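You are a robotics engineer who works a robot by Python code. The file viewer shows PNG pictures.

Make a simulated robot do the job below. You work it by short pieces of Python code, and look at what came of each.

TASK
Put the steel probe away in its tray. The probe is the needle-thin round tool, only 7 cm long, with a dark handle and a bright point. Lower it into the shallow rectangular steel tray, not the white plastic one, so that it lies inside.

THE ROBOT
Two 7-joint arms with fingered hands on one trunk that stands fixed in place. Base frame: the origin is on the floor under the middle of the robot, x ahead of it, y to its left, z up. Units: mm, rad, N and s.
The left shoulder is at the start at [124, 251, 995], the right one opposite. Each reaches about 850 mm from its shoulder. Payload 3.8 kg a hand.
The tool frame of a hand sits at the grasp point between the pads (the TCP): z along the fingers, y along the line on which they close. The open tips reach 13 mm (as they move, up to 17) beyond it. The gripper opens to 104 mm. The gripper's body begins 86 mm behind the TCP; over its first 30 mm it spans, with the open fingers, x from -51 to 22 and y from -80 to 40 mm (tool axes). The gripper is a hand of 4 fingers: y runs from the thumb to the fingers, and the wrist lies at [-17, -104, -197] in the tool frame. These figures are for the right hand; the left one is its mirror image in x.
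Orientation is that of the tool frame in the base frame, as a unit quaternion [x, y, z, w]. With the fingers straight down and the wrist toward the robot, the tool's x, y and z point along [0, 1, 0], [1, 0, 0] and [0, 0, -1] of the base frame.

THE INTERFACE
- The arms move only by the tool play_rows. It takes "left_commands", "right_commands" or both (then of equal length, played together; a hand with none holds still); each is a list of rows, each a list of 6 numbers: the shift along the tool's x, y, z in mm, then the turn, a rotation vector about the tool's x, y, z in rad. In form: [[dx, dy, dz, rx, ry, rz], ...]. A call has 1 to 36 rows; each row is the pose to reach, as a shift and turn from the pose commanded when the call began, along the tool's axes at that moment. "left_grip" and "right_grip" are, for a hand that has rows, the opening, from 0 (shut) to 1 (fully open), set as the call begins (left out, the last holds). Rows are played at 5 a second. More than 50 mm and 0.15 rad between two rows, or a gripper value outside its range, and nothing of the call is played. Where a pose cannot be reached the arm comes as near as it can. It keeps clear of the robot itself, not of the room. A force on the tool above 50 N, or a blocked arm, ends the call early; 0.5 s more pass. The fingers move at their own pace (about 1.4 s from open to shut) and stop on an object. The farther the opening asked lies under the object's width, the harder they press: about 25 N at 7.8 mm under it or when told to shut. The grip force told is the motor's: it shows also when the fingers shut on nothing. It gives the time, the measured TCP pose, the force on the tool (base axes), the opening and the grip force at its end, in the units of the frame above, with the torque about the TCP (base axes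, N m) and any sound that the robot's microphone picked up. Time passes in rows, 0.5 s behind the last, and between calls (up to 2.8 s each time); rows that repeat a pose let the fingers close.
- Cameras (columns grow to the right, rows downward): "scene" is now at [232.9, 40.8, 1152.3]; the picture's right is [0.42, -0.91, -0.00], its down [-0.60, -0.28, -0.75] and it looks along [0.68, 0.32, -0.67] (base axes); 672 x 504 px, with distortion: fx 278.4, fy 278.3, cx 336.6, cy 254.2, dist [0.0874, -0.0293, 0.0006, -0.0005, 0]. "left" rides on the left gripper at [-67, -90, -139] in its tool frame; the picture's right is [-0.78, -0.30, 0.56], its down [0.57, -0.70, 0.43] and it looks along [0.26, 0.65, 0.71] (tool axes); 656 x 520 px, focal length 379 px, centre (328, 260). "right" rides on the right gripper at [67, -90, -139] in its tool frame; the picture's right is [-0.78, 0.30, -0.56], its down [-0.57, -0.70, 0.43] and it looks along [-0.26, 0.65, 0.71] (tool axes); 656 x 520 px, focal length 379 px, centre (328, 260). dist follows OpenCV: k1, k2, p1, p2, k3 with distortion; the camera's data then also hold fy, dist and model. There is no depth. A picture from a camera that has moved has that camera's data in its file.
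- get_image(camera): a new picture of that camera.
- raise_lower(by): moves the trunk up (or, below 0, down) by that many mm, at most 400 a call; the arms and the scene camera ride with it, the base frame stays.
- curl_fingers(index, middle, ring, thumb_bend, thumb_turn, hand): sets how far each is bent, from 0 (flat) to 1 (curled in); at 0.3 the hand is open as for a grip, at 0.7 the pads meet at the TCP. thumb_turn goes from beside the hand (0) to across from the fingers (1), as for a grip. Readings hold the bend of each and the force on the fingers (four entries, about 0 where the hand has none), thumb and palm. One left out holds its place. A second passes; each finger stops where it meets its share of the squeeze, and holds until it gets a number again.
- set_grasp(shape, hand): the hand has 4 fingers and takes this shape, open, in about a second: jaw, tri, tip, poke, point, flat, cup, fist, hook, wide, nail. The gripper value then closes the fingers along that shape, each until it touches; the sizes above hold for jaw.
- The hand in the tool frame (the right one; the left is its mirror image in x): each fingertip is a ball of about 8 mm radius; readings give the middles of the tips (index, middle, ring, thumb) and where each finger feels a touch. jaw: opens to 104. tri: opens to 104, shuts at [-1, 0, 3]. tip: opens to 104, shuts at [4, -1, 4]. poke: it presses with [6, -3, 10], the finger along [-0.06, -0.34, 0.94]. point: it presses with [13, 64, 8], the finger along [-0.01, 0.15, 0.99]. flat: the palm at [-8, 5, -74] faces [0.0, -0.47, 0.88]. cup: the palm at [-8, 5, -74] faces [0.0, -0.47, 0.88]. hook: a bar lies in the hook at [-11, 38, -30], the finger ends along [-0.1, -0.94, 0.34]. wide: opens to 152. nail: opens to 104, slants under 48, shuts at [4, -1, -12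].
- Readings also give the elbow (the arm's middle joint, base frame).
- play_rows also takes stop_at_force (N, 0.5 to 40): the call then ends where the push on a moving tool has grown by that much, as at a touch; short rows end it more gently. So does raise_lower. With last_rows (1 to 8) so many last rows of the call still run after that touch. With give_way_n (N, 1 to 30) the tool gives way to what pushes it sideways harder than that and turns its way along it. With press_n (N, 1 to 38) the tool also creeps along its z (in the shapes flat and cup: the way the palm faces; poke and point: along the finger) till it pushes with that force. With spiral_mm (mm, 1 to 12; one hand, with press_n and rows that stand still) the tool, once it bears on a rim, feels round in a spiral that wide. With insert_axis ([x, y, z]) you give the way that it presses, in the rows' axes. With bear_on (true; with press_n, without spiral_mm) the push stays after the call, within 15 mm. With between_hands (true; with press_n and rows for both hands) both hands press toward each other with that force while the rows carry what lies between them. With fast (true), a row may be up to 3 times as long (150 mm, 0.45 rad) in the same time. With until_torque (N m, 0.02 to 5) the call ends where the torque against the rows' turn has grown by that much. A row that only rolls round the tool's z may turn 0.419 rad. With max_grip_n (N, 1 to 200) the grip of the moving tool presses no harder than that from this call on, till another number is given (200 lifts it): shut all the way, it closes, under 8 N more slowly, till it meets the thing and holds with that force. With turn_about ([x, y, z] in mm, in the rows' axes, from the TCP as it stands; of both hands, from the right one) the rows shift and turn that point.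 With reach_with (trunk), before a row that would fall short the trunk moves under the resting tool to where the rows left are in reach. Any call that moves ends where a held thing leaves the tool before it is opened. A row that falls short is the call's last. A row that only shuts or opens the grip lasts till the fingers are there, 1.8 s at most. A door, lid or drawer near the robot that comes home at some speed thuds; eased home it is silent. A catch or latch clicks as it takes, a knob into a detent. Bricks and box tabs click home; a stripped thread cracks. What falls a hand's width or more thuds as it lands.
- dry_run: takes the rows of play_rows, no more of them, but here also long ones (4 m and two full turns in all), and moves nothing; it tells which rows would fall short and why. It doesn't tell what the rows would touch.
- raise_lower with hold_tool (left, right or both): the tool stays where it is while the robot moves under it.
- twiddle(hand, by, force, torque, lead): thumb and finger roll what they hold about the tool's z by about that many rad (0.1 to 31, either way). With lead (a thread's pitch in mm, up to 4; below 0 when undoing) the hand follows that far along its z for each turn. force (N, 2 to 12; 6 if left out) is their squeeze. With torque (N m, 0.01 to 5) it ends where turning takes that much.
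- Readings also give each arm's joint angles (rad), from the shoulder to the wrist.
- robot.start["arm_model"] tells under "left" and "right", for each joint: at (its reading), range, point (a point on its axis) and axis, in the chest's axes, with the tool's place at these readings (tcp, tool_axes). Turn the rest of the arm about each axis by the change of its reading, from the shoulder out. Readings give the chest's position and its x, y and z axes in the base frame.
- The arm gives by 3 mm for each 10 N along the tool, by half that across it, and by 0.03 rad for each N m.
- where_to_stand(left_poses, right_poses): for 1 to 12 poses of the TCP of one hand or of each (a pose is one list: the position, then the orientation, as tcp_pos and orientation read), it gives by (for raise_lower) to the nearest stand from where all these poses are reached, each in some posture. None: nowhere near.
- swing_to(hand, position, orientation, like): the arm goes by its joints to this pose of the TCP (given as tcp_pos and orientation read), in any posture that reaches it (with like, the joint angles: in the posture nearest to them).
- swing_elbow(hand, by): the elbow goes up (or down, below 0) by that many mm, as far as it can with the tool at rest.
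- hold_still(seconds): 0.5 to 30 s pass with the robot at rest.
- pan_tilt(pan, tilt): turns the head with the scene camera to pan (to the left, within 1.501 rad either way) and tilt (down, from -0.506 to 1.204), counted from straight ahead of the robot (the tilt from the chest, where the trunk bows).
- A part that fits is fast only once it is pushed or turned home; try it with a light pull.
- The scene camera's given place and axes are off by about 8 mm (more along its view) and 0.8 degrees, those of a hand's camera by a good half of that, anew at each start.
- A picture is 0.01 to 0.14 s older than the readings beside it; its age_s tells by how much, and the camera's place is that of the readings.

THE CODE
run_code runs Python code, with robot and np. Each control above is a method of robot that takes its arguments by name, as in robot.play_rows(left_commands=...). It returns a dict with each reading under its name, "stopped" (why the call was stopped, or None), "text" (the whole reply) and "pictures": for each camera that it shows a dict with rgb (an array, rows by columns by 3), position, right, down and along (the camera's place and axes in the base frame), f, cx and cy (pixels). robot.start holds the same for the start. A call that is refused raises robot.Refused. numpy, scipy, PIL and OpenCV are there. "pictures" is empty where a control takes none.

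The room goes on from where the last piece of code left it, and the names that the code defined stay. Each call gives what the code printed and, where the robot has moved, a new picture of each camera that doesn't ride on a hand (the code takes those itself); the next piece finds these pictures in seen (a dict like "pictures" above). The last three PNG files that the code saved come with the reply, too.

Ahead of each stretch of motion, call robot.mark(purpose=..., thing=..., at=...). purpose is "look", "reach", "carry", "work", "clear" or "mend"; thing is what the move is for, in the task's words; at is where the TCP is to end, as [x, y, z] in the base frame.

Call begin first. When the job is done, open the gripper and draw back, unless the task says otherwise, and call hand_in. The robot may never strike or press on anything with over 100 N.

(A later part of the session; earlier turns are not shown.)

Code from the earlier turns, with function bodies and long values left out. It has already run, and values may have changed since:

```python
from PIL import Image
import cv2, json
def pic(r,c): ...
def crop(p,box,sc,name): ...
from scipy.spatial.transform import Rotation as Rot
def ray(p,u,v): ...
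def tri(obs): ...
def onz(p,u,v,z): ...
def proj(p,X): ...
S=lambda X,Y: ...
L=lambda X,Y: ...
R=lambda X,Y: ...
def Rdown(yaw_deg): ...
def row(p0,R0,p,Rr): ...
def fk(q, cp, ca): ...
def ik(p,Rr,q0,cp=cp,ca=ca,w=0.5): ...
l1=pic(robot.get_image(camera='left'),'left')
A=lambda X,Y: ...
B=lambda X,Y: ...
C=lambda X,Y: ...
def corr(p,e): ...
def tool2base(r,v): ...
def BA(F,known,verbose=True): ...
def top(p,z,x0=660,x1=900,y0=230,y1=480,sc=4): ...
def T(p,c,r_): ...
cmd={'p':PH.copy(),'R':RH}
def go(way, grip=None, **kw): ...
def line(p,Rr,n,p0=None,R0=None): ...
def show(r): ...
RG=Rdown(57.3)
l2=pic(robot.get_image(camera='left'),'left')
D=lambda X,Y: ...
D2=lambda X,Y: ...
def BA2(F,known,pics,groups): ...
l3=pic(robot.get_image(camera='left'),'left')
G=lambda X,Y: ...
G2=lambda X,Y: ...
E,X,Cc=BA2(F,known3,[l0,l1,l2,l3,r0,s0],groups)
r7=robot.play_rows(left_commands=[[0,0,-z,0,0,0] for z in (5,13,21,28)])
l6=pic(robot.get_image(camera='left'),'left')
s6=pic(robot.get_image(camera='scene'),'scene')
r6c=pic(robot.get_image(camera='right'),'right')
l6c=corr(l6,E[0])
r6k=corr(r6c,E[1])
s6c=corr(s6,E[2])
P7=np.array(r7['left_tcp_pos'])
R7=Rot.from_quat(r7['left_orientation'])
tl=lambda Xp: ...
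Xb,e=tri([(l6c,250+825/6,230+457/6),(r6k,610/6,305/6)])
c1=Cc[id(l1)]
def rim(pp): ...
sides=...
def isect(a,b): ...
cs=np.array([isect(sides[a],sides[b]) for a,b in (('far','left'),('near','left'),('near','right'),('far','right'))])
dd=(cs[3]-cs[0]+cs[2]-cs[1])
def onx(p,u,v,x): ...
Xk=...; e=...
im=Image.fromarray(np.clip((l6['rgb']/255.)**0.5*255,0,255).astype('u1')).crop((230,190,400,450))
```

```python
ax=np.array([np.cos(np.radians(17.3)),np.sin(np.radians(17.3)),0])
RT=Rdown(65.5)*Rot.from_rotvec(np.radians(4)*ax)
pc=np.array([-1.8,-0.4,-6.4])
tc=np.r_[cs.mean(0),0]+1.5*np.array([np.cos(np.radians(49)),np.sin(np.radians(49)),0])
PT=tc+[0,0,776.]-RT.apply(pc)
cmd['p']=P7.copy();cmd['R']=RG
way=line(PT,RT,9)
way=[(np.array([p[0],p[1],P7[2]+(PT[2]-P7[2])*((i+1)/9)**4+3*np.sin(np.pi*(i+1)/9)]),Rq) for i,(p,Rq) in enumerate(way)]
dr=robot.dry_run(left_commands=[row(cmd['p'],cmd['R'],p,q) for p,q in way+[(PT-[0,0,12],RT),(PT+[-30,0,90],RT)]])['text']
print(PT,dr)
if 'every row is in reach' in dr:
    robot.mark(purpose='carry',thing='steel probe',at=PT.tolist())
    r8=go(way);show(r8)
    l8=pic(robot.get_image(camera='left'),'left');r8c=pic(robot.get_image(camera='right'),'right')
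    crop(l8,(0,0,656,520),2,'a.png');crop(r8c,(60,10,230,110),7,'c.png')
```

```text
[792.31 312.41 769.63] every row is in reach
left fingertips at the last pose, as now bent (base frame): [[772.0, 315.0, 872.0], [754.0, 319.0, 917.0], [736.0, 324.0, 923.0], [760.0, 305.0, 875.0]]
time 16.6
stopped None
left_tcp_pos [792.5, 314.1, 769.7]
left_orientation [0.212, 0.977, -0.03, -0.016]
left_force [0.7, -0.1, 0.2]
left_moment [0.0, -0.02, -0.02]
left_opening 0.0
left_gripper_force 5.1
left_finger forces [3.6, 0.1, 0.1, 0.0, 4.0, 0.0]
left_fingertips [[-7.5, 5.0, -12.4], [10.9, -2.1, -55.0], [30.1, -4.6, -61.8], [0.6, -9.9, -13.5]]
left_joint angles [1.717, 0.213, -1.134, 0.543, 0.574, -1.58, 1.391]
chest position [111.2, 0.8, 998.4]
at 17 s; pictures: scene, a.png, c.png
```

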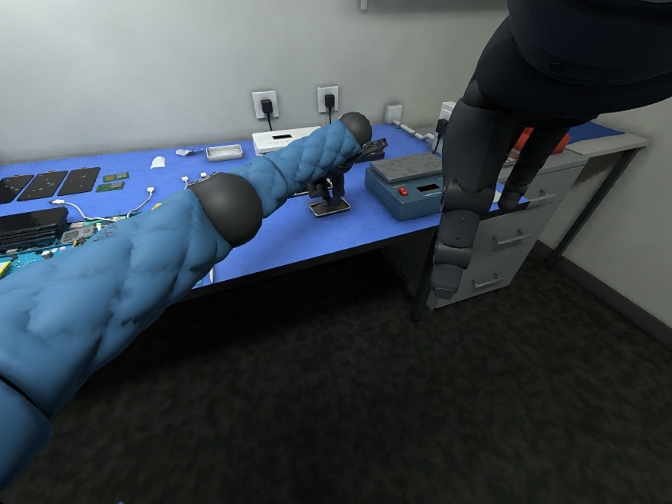

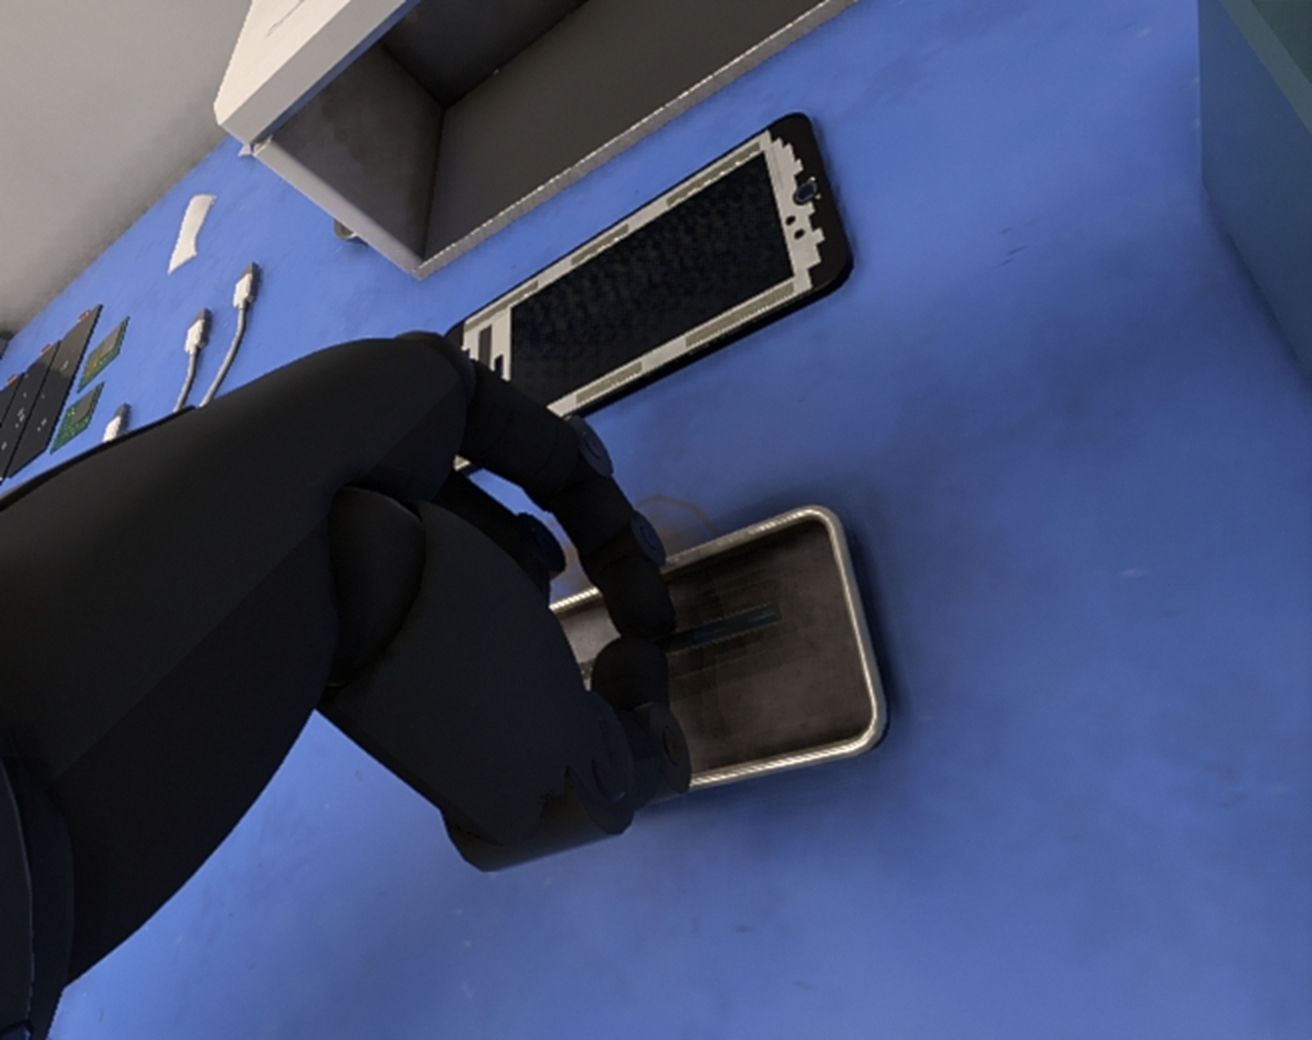

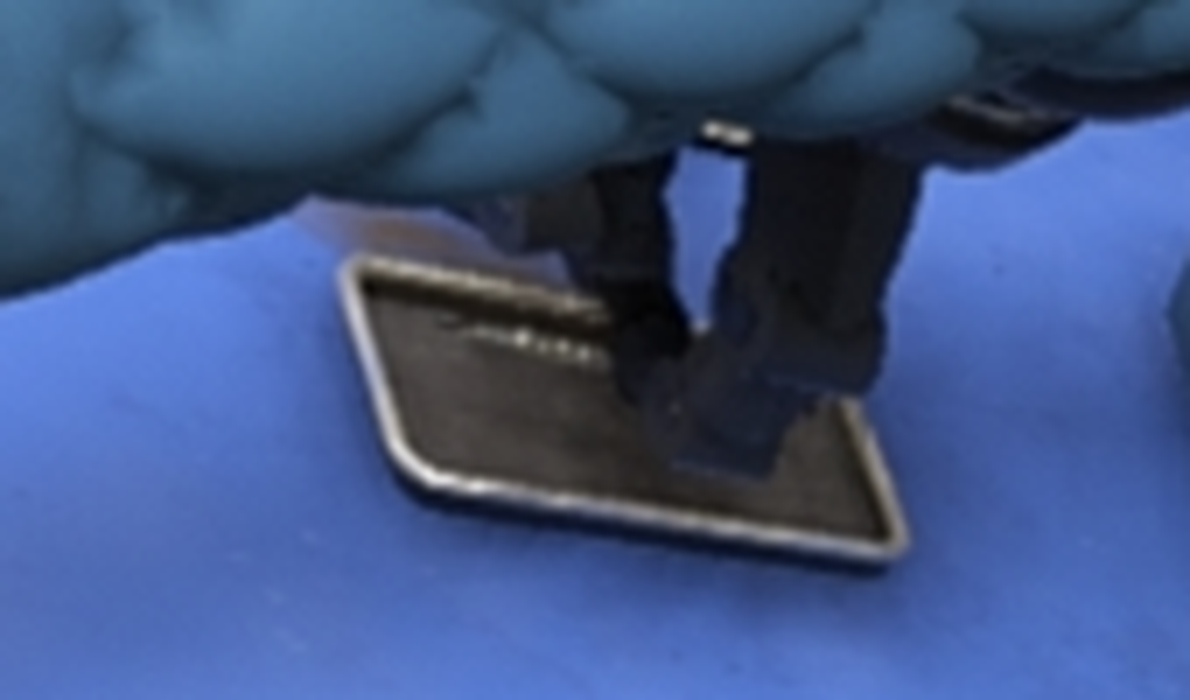

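```python
l8c=corr(l8,E[0]);P8=np.array(r8['left_tcp_pos']);R8=Rot.from_quat(r8['left_orientation'])
u=dd/np.linalg.norm(dd);nn=np.array([-u[1],u[0]]);c0=cs.mean(0)
tr=lambda Xp:np.array([(Xp[:2]-c0)@u,(Xp[:2]-c0)@nn,Xp[2]]).round(1)
print('butt',tr(P8+R8.apply([-35.6,-10.9,-6.3])),'tip',tr(P8+R8.apply([32,10,-6.8])))
for n,q in {'end':(855,620),'near':(760,767),'far':(740,537),'far2':(575,601)}.items():print(n,tr(onz(l8c,q[0]/2,q[1]/2,767.5)))
r8k=corr(r8c,E[1]);print('tip by right cam',tr(onz(r8k,60+435/7,10+319/7,776)),'rim left',tr(onz(r8k,60+368/7,10+360/7,767.5)))
```

```text
butt [ 34.4   2.5 776. ] tip [-36.3   3.2 776.4]
end [ 47.   -1.4 767.5]
near [ 19.8 -26.3 767.5]
far [ 24.3  27.4 767.5]
far2 [-27.   27.3 767.5]
tip by right cam [-35.4   4.6 776. ] rim left [-46.6   0.5 767.5]
at 17 s; pictures: none, as the robot has not moved
```

```python
PD=PT+np.r_[0.7*u-0.8*nn,-11.7]
robot.mark(purpose='carry',thing='steel probe',at=PD.tolist())
r9=go(line(PD,RT,6),stop_at_force=1.5);show(r9);print(r9.get('left_touch'));print(r9['text'][:200])
l9=pic(robot.get_image(camera='left'),'left');r9c=pic(robot.get_image(camera='right'),'right')
def cropg(p,box,sc,name,g=.6):
    q={'rgb':np.clip((p['rgb']/255.)**g*255,0,255).astype('u1')};crop(q,box,sc,name)
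cropg(l9,(250,230,470,420),5,'a.png');cropg(r9c,(60,10,230,110),7,'c.png')
```

```text
time 18.1
stopped stopped in row 5 (left hand): the force on the tool changed by as much as was asked; the commanded pose now lies on the row's line, as far along as the tool got
left_tcp_pos [791.2, 312.8, 764.5]
left_orientation [0.212, 0.977, -0.03, -0.016]
left_force [0.0, -0.5, 0.1]
left_moment [0.04, 0.01, -0.02]
left_opening 0.0
left_gripper_force 5.6
left_finger forces [4.4, 0.0, 0.0, 0.0, 4.0, 0.0]
left_fingertips [[-7.5, 5.0, -12.4], [10.9, -2.1, -55.0], [30.1, -4.6, -61.8], [0.6, -9.9, -13.5]]
left_joint angles [1.707, 0.213, -1.133, 0.548, 0.569, -1.574, 1.398]
chest position [111.2, 0.7, 998.4]
[[-3.7, 0.0, -6.3], None, None, [-3.3, -4.6, -7.6]]
time: 18.1
left_tcp_pos: [791.2, 312.8, 764.5]
left_orientation: [0.212, 0.977, -0.03, -0.016]
left_force: [0.0, -0.5, 0.1]
left_moment: [0.04, 0.01, -0.02]
left_opening: 0.0
left_gripper_force: 5.6
l
at 18 s; pictures: scene, a.png, c.png
```

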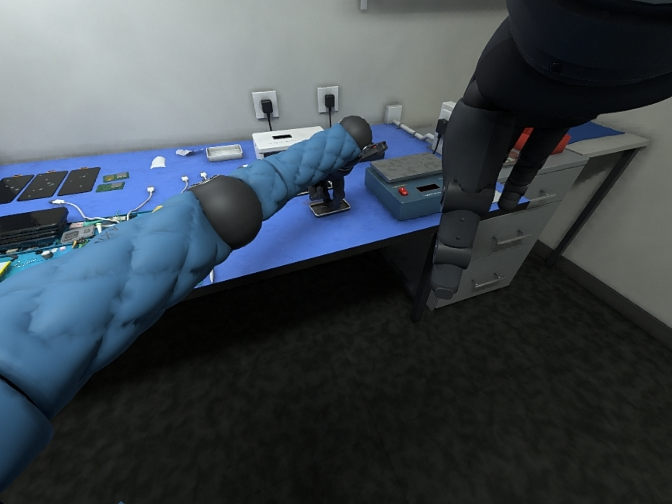

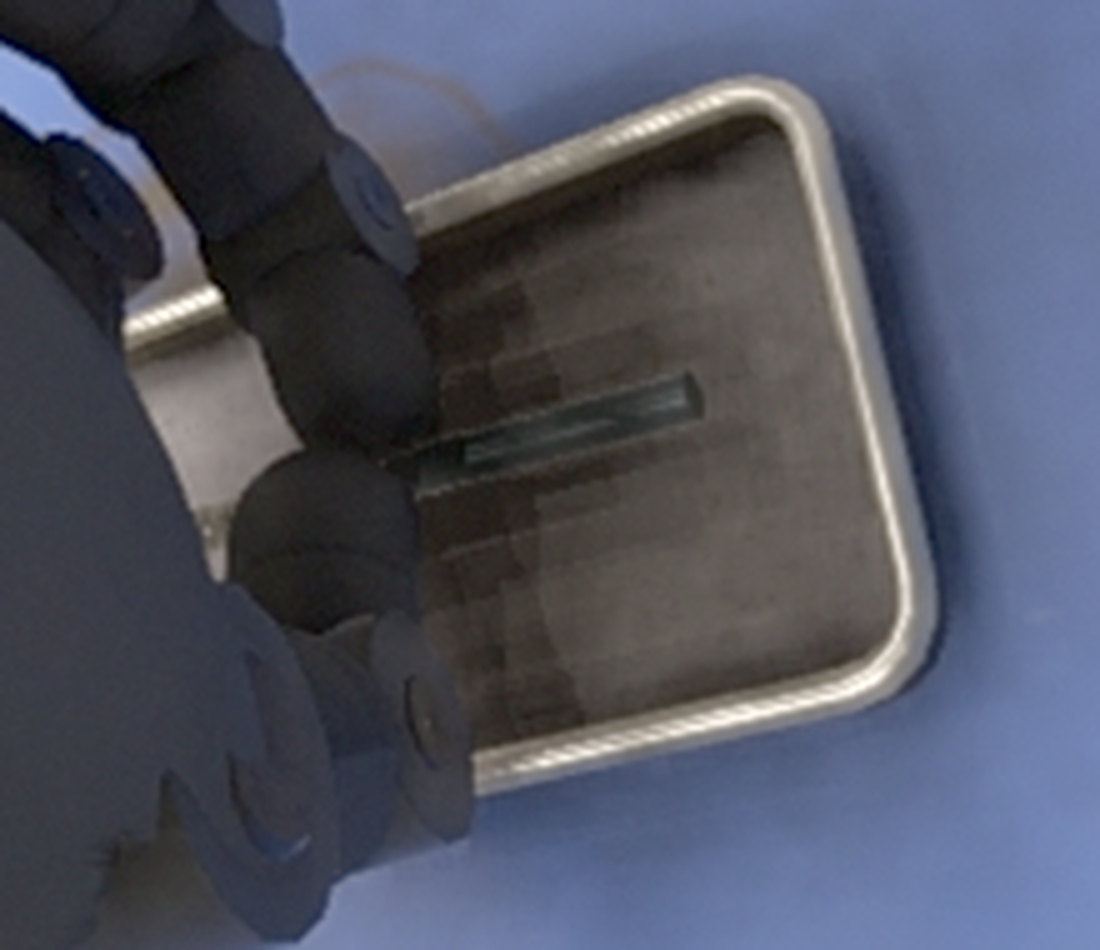

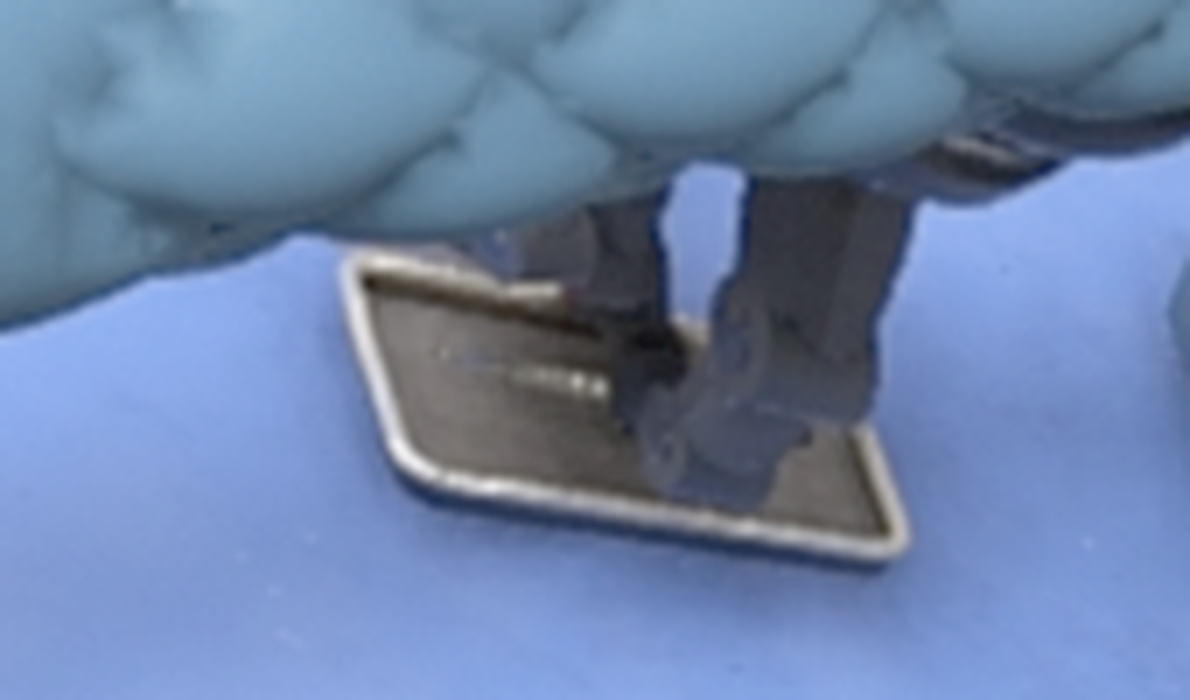

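```python
cmd['p']=np.array(r9['left_tcp_pos']);cmd['R']=RT
PD2=np.array([791.8,312.3,758.2])
robot.mark(purpose='carry',thing='steel probe',at=PD2.tolist())
r10=go(line(PD2,RT,4),stop_at_force=2.5);show(r10);print(r10.get('left_touch'))
l10=pic(robot.get_image(camera='left'),'left');r10c=pic(robot.get_image(camera='right'),'right')
cropg(l10,(250,230,470,420),5,'a.png');cropg(r10c,(60,10,230,110),7,'c.png')
```

```text
time 19.2
stopped stopped in row 3 (left hand): the force on the tool changed by as much as was asked; the commanded pose now lies on the row's line, as far along as the tool got
left_tcp_pos [791.1, 312.9, 764.4]
left_orientation [0.212, 0.977, -0.03, -0.016]
left_force [-0.5, 0.5, 0.6]
left_moment [0.01, 0.02, -0.02]
left_opening 0.0
left_gripper_force 5.3
left_finger forces [4.9, 0.0, 0.0, 0.1, 4.0, 0.0]
left_fingertips [[-7.5, 5.0, -12.4], [10.9, -2.1, -55.0], [30.1, -4.6, -61.8], [0.6, -9.9, -13.5]]
left_joint angles [1.707, 0.213, -1.131, 0.55, 0.567, -1.574, 1.398]
chest position [111.2, 0.7, 998.4]
[[-2.3, 0.1, -6.8], None, None, [-3.6, -4.4, -6.9]]
at 19 s; pictures: scene, a.png, c.png
```

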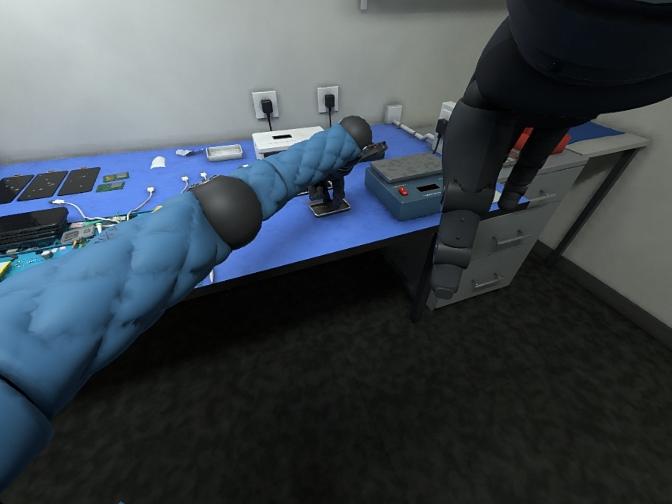

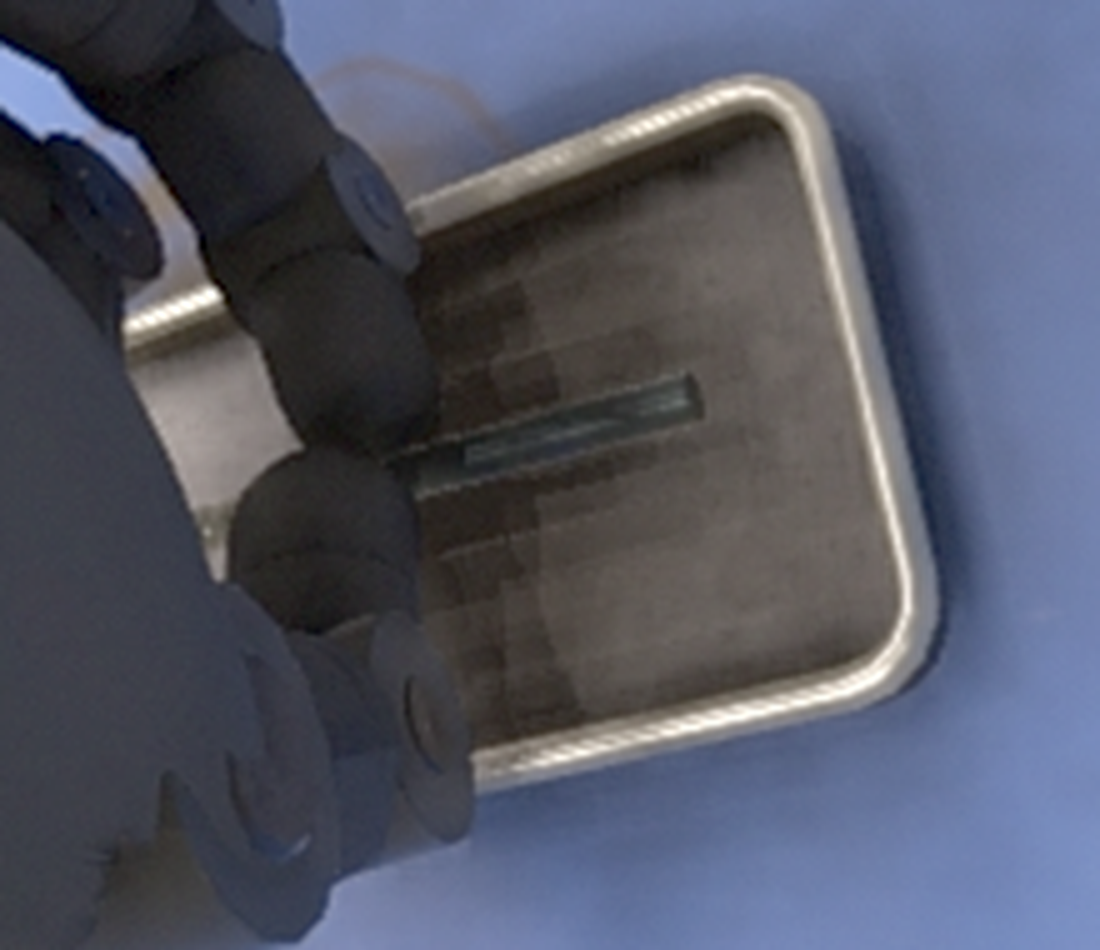

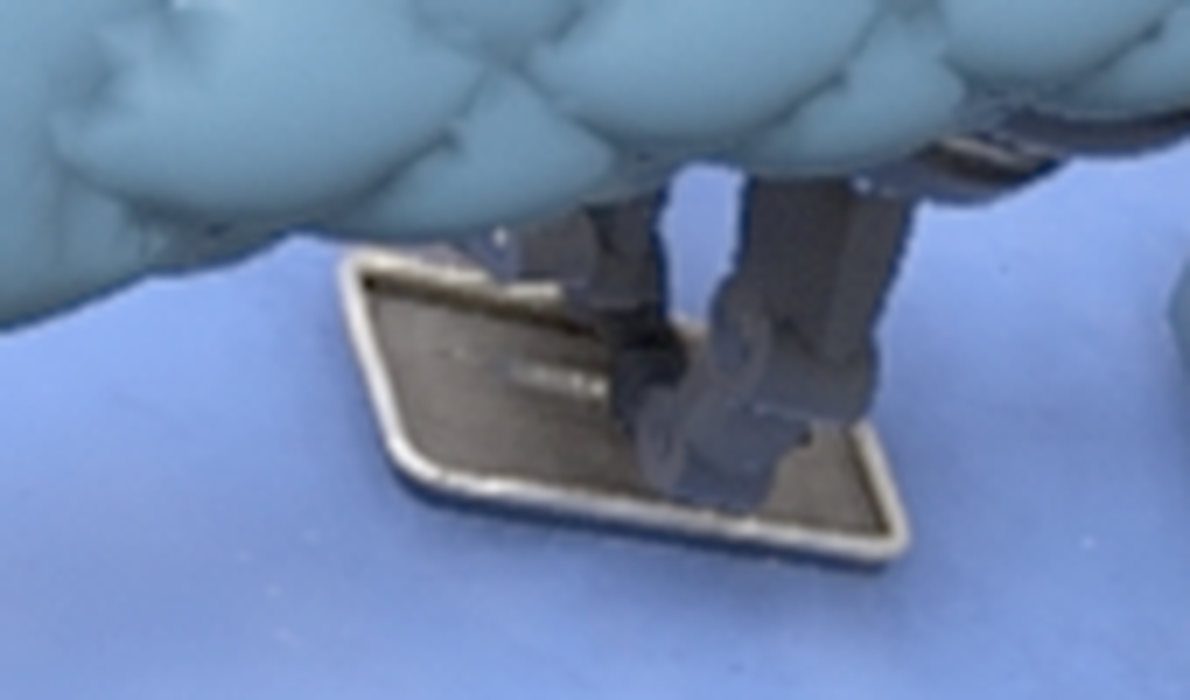

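```python
from scipy.ndimage import gaussian_filter as gf
def patch(p,z,ctr,hu,hn,sc=3):
    a=np.arange(-hu,hu,1/sc);b=np.arange(-hn,hn,1/sc);Aa,Bb=np.meshgrid(a,b)
    xy=ctr+Aa[...,None]*u-Bb[...,None]*nn
    Q=np.concatenate([xy,np.full(Aa.shape+(1,),z)],-1)-p['position']
    zz=Q@p['along'];x=Q@p['right']/zz;y=Q@p['down']/zz
    return cv2.remap(p['rgb'],(p['cx']+p['f']*x-.5).astype('f4'),(p['cy']+p['f']*y-.5).astype('f4'),cv2.INTER_CUBIC)
def hp(im):
    g=im.astype(float).mean(-1);g=gf(g,1.2)-gf(g,8);return (g-g.mean())/g.std()
for name,ctr,hu,hn in [('floor',c0+u*-5,25,14),('stain',np.array([797,372.]),14,7)]:
  for a,b in ((l1,l2),(l1,l3)):
    zs=np.arange(752,775,.5);sc_=[(hp(patch(Cc[id(a)],z,ctr,hu,hn))*hp(patch(Cc[id(b)],z,ctr,hu,hn))).mean() for z in zs]
    print(name,zs[np.argmax(sc_)],round(max(sc_),2))
l10c=corr(l10,E[0]);P10=np.array(r10['left_tcp_pos']);R10=Rot.from_quat(r10['left_orientation'])
for n,v in {'idx tip':[-7.5,5.5,-12.4],'DIP a':[-17,22.2,-11.6],'DIP b':[-20,15.6,-19.1],'thumb IP':[-9.5,-31.3,-20],'butt':[-35.6,-10.9,-6.3],'tip':[32,10,-6.8]}.items():print(n,tr(P10+R10.apply(v)))
for n,q in {'end':(860,380),'near':(720,718),'far':(640,130),'far2':(170,312)}.items():print(n,tr(onz(l10c,250+q[0]/5,230+q[1]/5,767.5)))
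s10=pic(robot.get_image(camera='scene'),'scene');cropg(s10,(295,170,365,225),16,'a.png')
cropg(l10,(280,235,370,325),13,'b.png',.5)
cropg(l3,(380,180,560,340),7,'c.png',.7)
```

```text
floor 759.0 0.89
floor 760.5 0.88
stain 759.5 0.97
stain 760.5 0.96
idx tip [  2.5   8.7 776.3]
DIP a [  6.9  27.4 774.2]
DIP b [ 11.6  22.4 782.1]
thumb IP [ 14.9 -25.4 786.2]
butt [ 34.1   0.6 770.7]
tip [-36.6   1.4 771.1]
end [ 46.1  -3.7 767.5]
near [ 28.6 -27.5 767.5]
far [ 31.2  26.5 767.5]
far2 [-25.4  27.  767.5]
at 19 s; pictures: a.png, b.png, c.png
```

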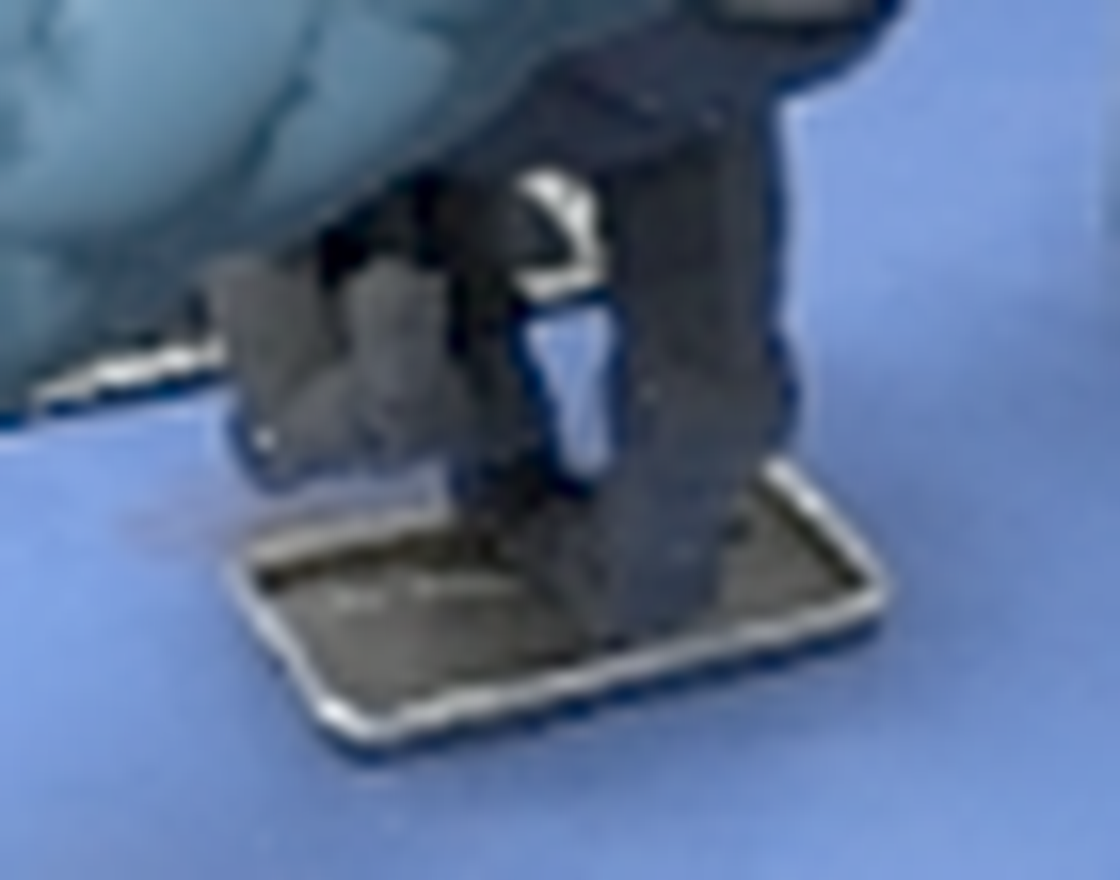

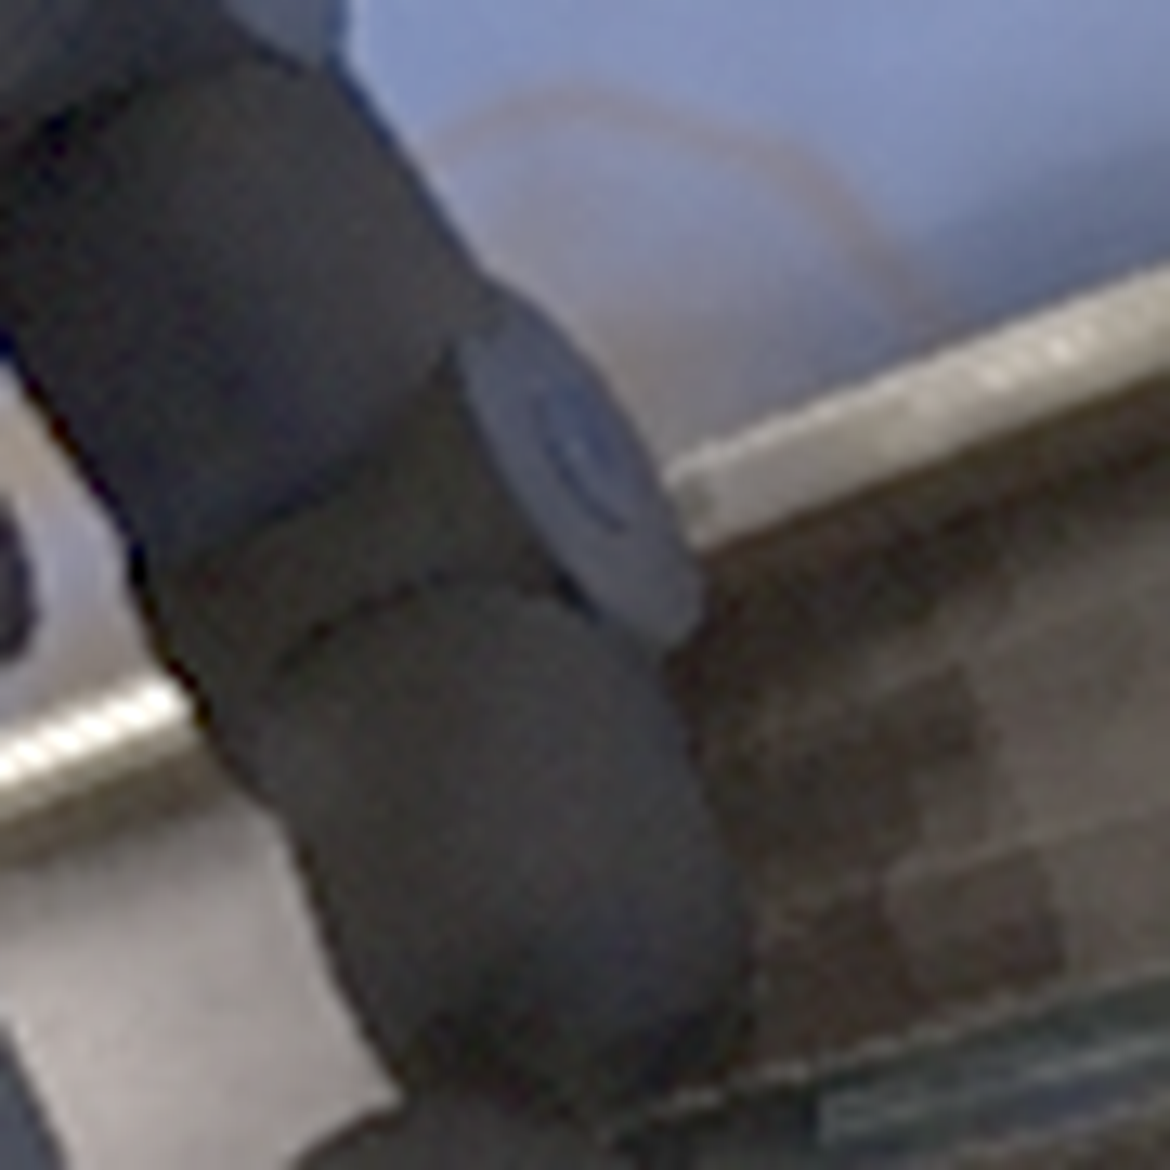

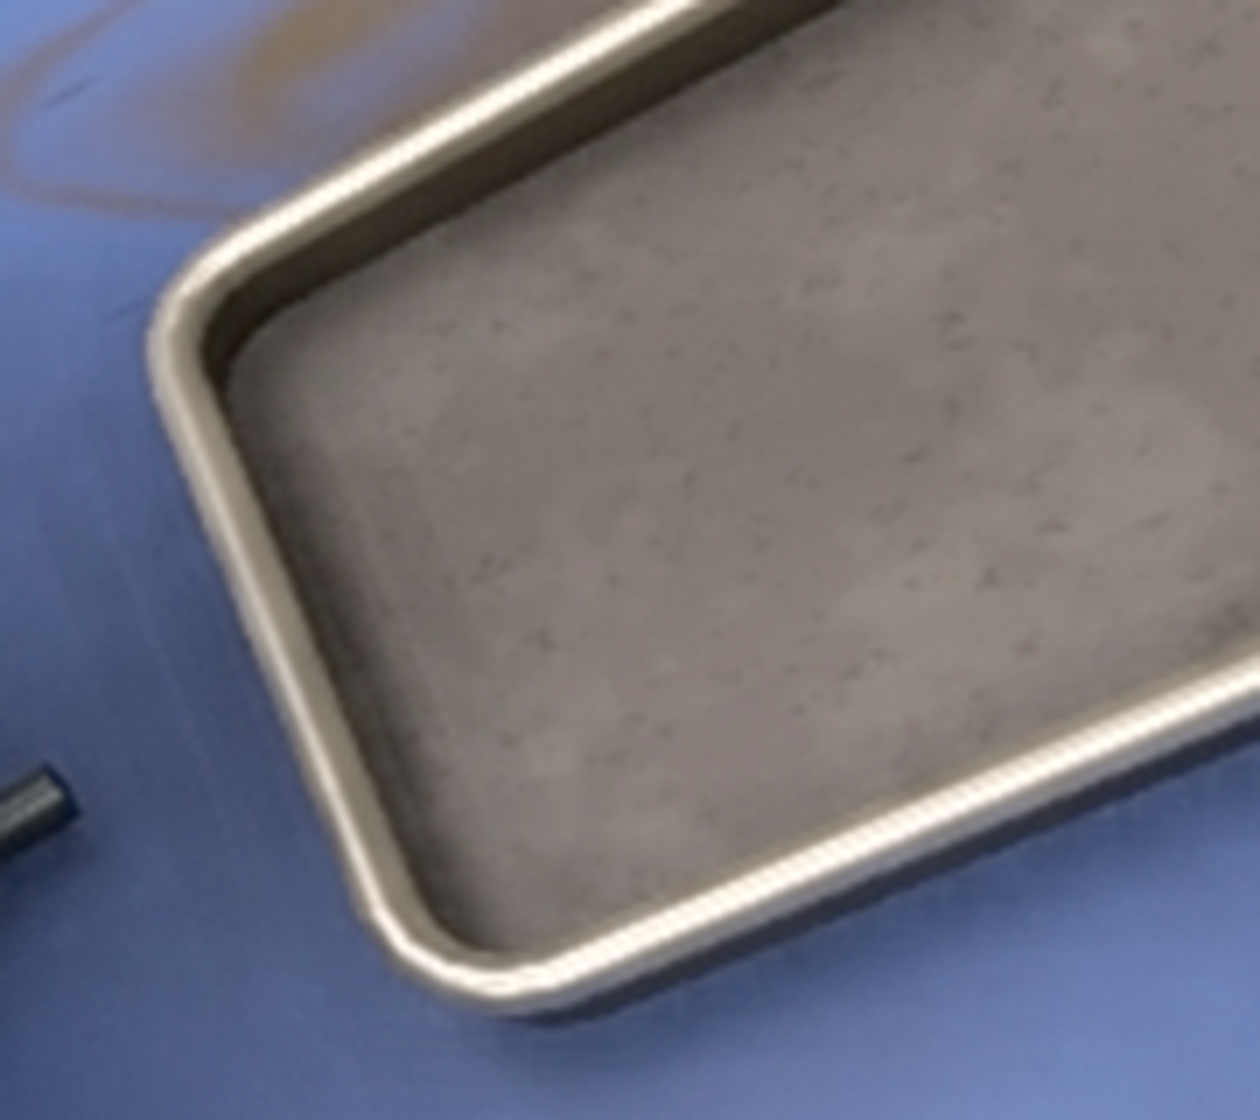

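```python
cmd['p']=P10.copy();cmd['R']=RT
pcw=P10+RT.apply(pc)
way=[]
for sa,sd_ in [(.15,0),(.4,.1),(.65,.3),(.87,.55),(1,.8),(1,1)]:
    Rq=RT*Rot.from_rotvec(np.radians(-9*sa)*ax)
    c=pcw+np.r_[sa*(1.0*u-1.5*nn),-3.6*sd_]
    way.append((c-Rq.apply(pc),Rq))
robot.mark(purpose='carry',thing='steel probe',at=way[-1][0].tolist())
r11=go(way,stop_at_force=2);show(r11);print(r11.get('left_touch'))
P11=np.array(r11['left_tcp_pos']);R11=Rot.from_quat(r11['left_orientation'])
for n,v in {'butt':[-35.6,-10.9,-6.3],'tip':[32,10,-6.8]}.items():print(n,tr(P11+R11.apply(v)))
l11=pic(robot.get_image(camera='left'),'left');r11c=pic(robot.get_image(camera='right'),'right')
cropg(l11,(250,230,470,420),5,'a.png');cropg(r11c,(60,10,230,110),7,'c.png')
```

```text
time 21.2
stopped stopped in row 6 (left hand): the force on the tool changed by as much as was asked; the commanded pose now lies on the row's line, as far along as the tool got
left_tcp_pos [791.4, 311.2, 762.9]
left_orientation [0.213, 0.976, 0.036, 0.018]
left_force [0.1, 0.1, 0.4]
left_moment [-0.02, 0.01, 0.0]
left_opening 0.0
left_gripper_force 4.9
left_finger forces [4.3, 0.1, 0.0, 0.0, 4.6, 0.0]
left_fingertips [[-7.5, 5.0, -12.4], [10.9, -2.1, -55.0], [30.1, -4.6, -61.8], [0.6, -9.9, -13.5]]
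left_joint angles [1.648, 0.281, -1.183, 0.78, 0.469, -1.623, 1.543]
chest position [111.2, 0.7, 998.4]
[[-3.2, 0.7, -6.6], None, None, [-2.6, -6.0, -7.1]]
butt [ 35.5  -1.5 769. ]
tip [-35.2  -0.6 769.8]
at 21 s; pictures: scene, a.png, c.png
```

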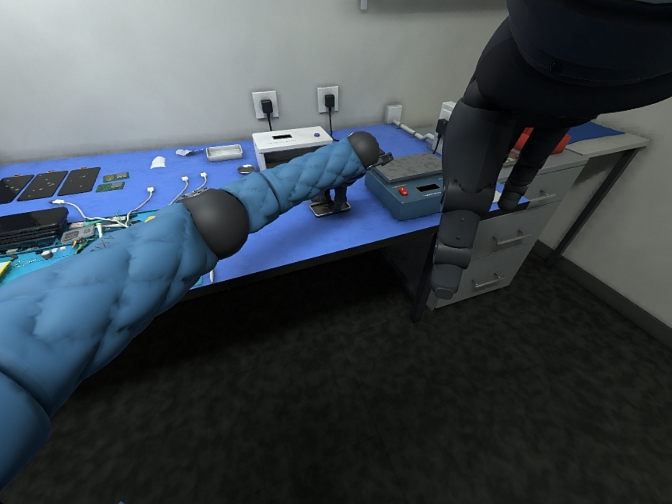

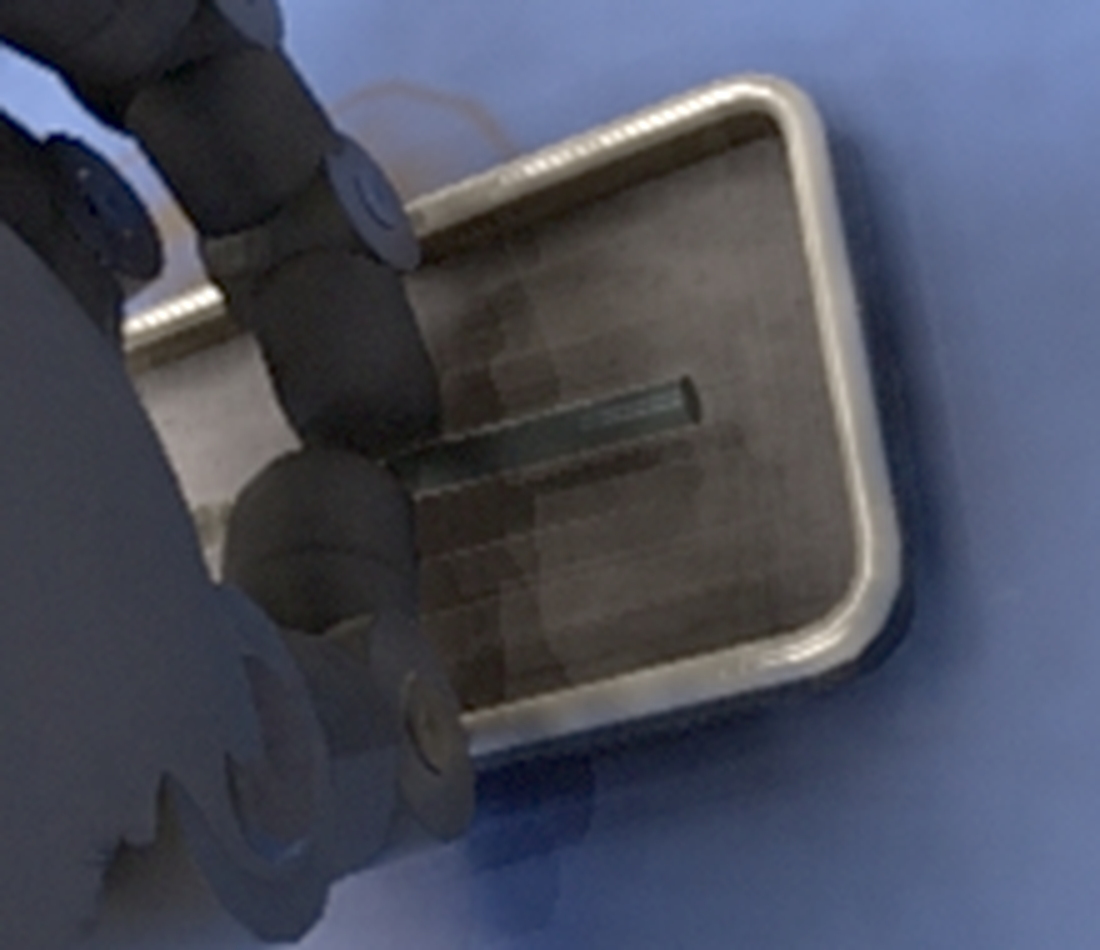

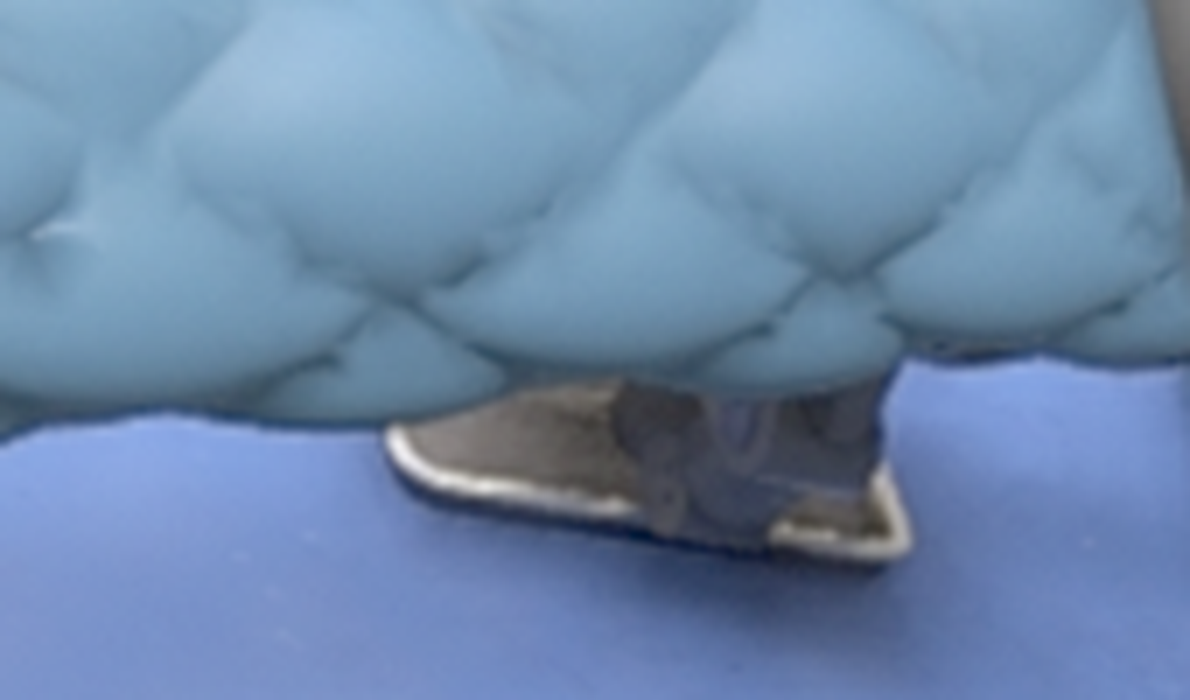

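```python
Rn=way[-1][1];cmd['p']=P11.copy();cmd['R']=Rn
pcw=P11+Rn.apply(pc)
way2=[]
for a in (1.2,2.3,2.5):
    Rq=Rn*Rot.from_rotvec(np.radians(a)*ax);way2.append((pcw-Rq.apply(pc),Rq))
robot.mark(purpose='clear',thing='steel probe',at=way2[-1][0].tolist())
r12=go(way2,grip=0.09);show(r12);print(r12.get('left_touch'));print([l for l in r12['text'].split('\n') if 'sound' in l or 'heard' in l])
l12=pic(robot.get_image(camera='left'),'left')
cropg(l12,(250,230,470,420),5,'a.png')
```

```text
time 23.0
stopped None
left_tcp_pos [791.4, 311.0, 763.1]
left_orientation [0.213, 0.977, 0.019, 0.009]
left_force [0.3, 0.5, 3.2]
left_moment [-0.06, 0.05, 0.04]
left_opening 9.1
left_gripper_force 0.1
left_finger forces [0.1, 0.0, 0.0, 0.0, 2.3, 0.0]
left_fingertips [[-7.6, 10.1, -11.9], [10.9, -2.1, -55.0], [30.1, -4.6, -61.8], [0.8, -16.4, -12.5]]
left_joint angles [1.66, 0.262, -1.168, 0.717, 0.49, -1.606, 1.504]
chest position [110.9, 0.6, 998.5]
[None, None, None, [2.0, -29.2, -9.4]]
[]
at 23 s; pictures: scene, a.png
```

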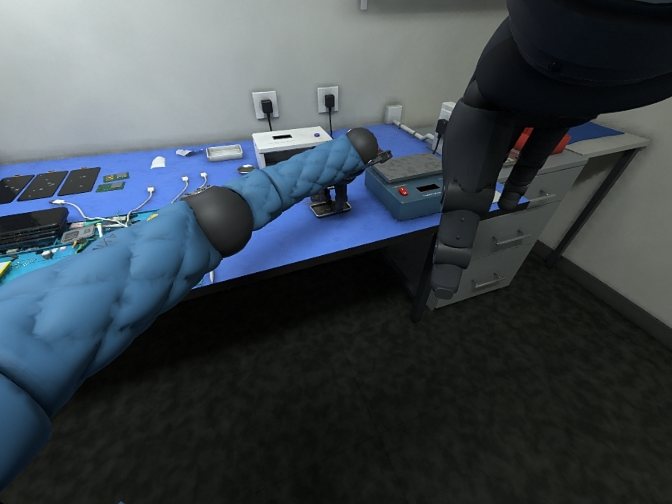

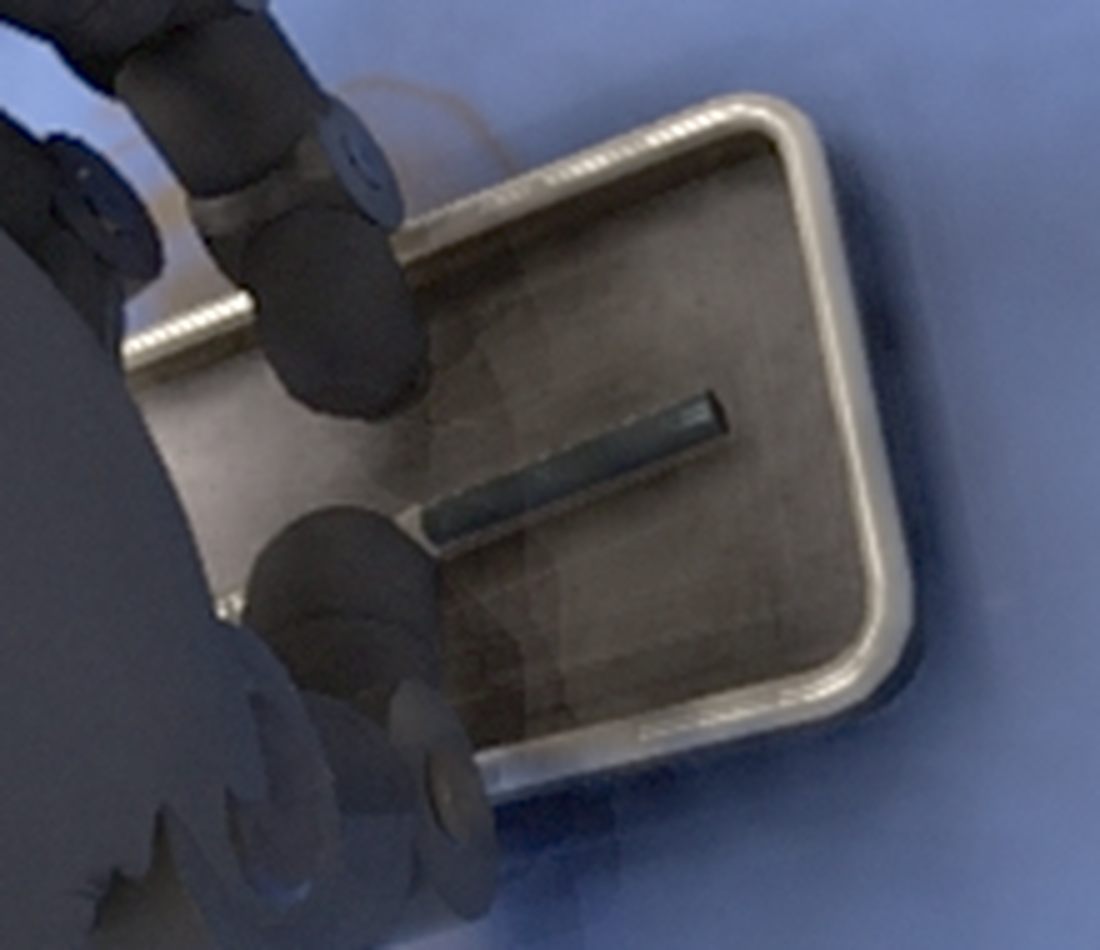

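```python
PE=np.array([715,345,880.])
robot.mark(purpose='clear',thing='steel probe',at=PE.tolist())
p0=cmd['p'].copy();Rq=cmd['R']
r13=go([(p0+[0,0,z],Rq) for z in (5,15,30)])
r14=go(line(PE,Rdown(60),7),grip=1.0);show(r14)
l14=pic(robot.get_image(camera='left'),'left');r14c=pic(robot.get_image(camera='right'),'right');s14=pic(robot.get_image(camera='scene'),'scene')
crop(l14,(0,0,656,520),2,'a.png');cropg(r14c,(20,10,230,110),6,'b.png',.8)
Image.fromarray(top(corr(l14,E[0]),763,x0=720,x1=870,y0=240,y1=390,sc=6)).save('c.png')
```

```text
time 26.6
stopped None
left_tcp_pos [715.3, 343.9, 880.9]
left_orientation [0.26, 0.966, 0.0, -0.001]
left_force [0.6, -0.1, 0.6]
left_moment [-0.02, -0.02, 0.03]
left_opening 101.8
left_gripper_force 0.1
left_finger forces [0.1, 0.0, 0.0, 0.1, 0.1, 0.0]
left_fingertips [[-12.1, 57.7, 3.9], [11.5, -3.9, -46.4], [30.3, -7.0, -54.0], [-0.2, -60.4, 1.0]]
left_joint angles [1.731, 0.586, -1.065, 1.312, 0.644, -1.955, 1.428]
chest position [110.0, 0.2, 997.5]
at 27 s; pictures: scene, a.png, b.png, c.png
```

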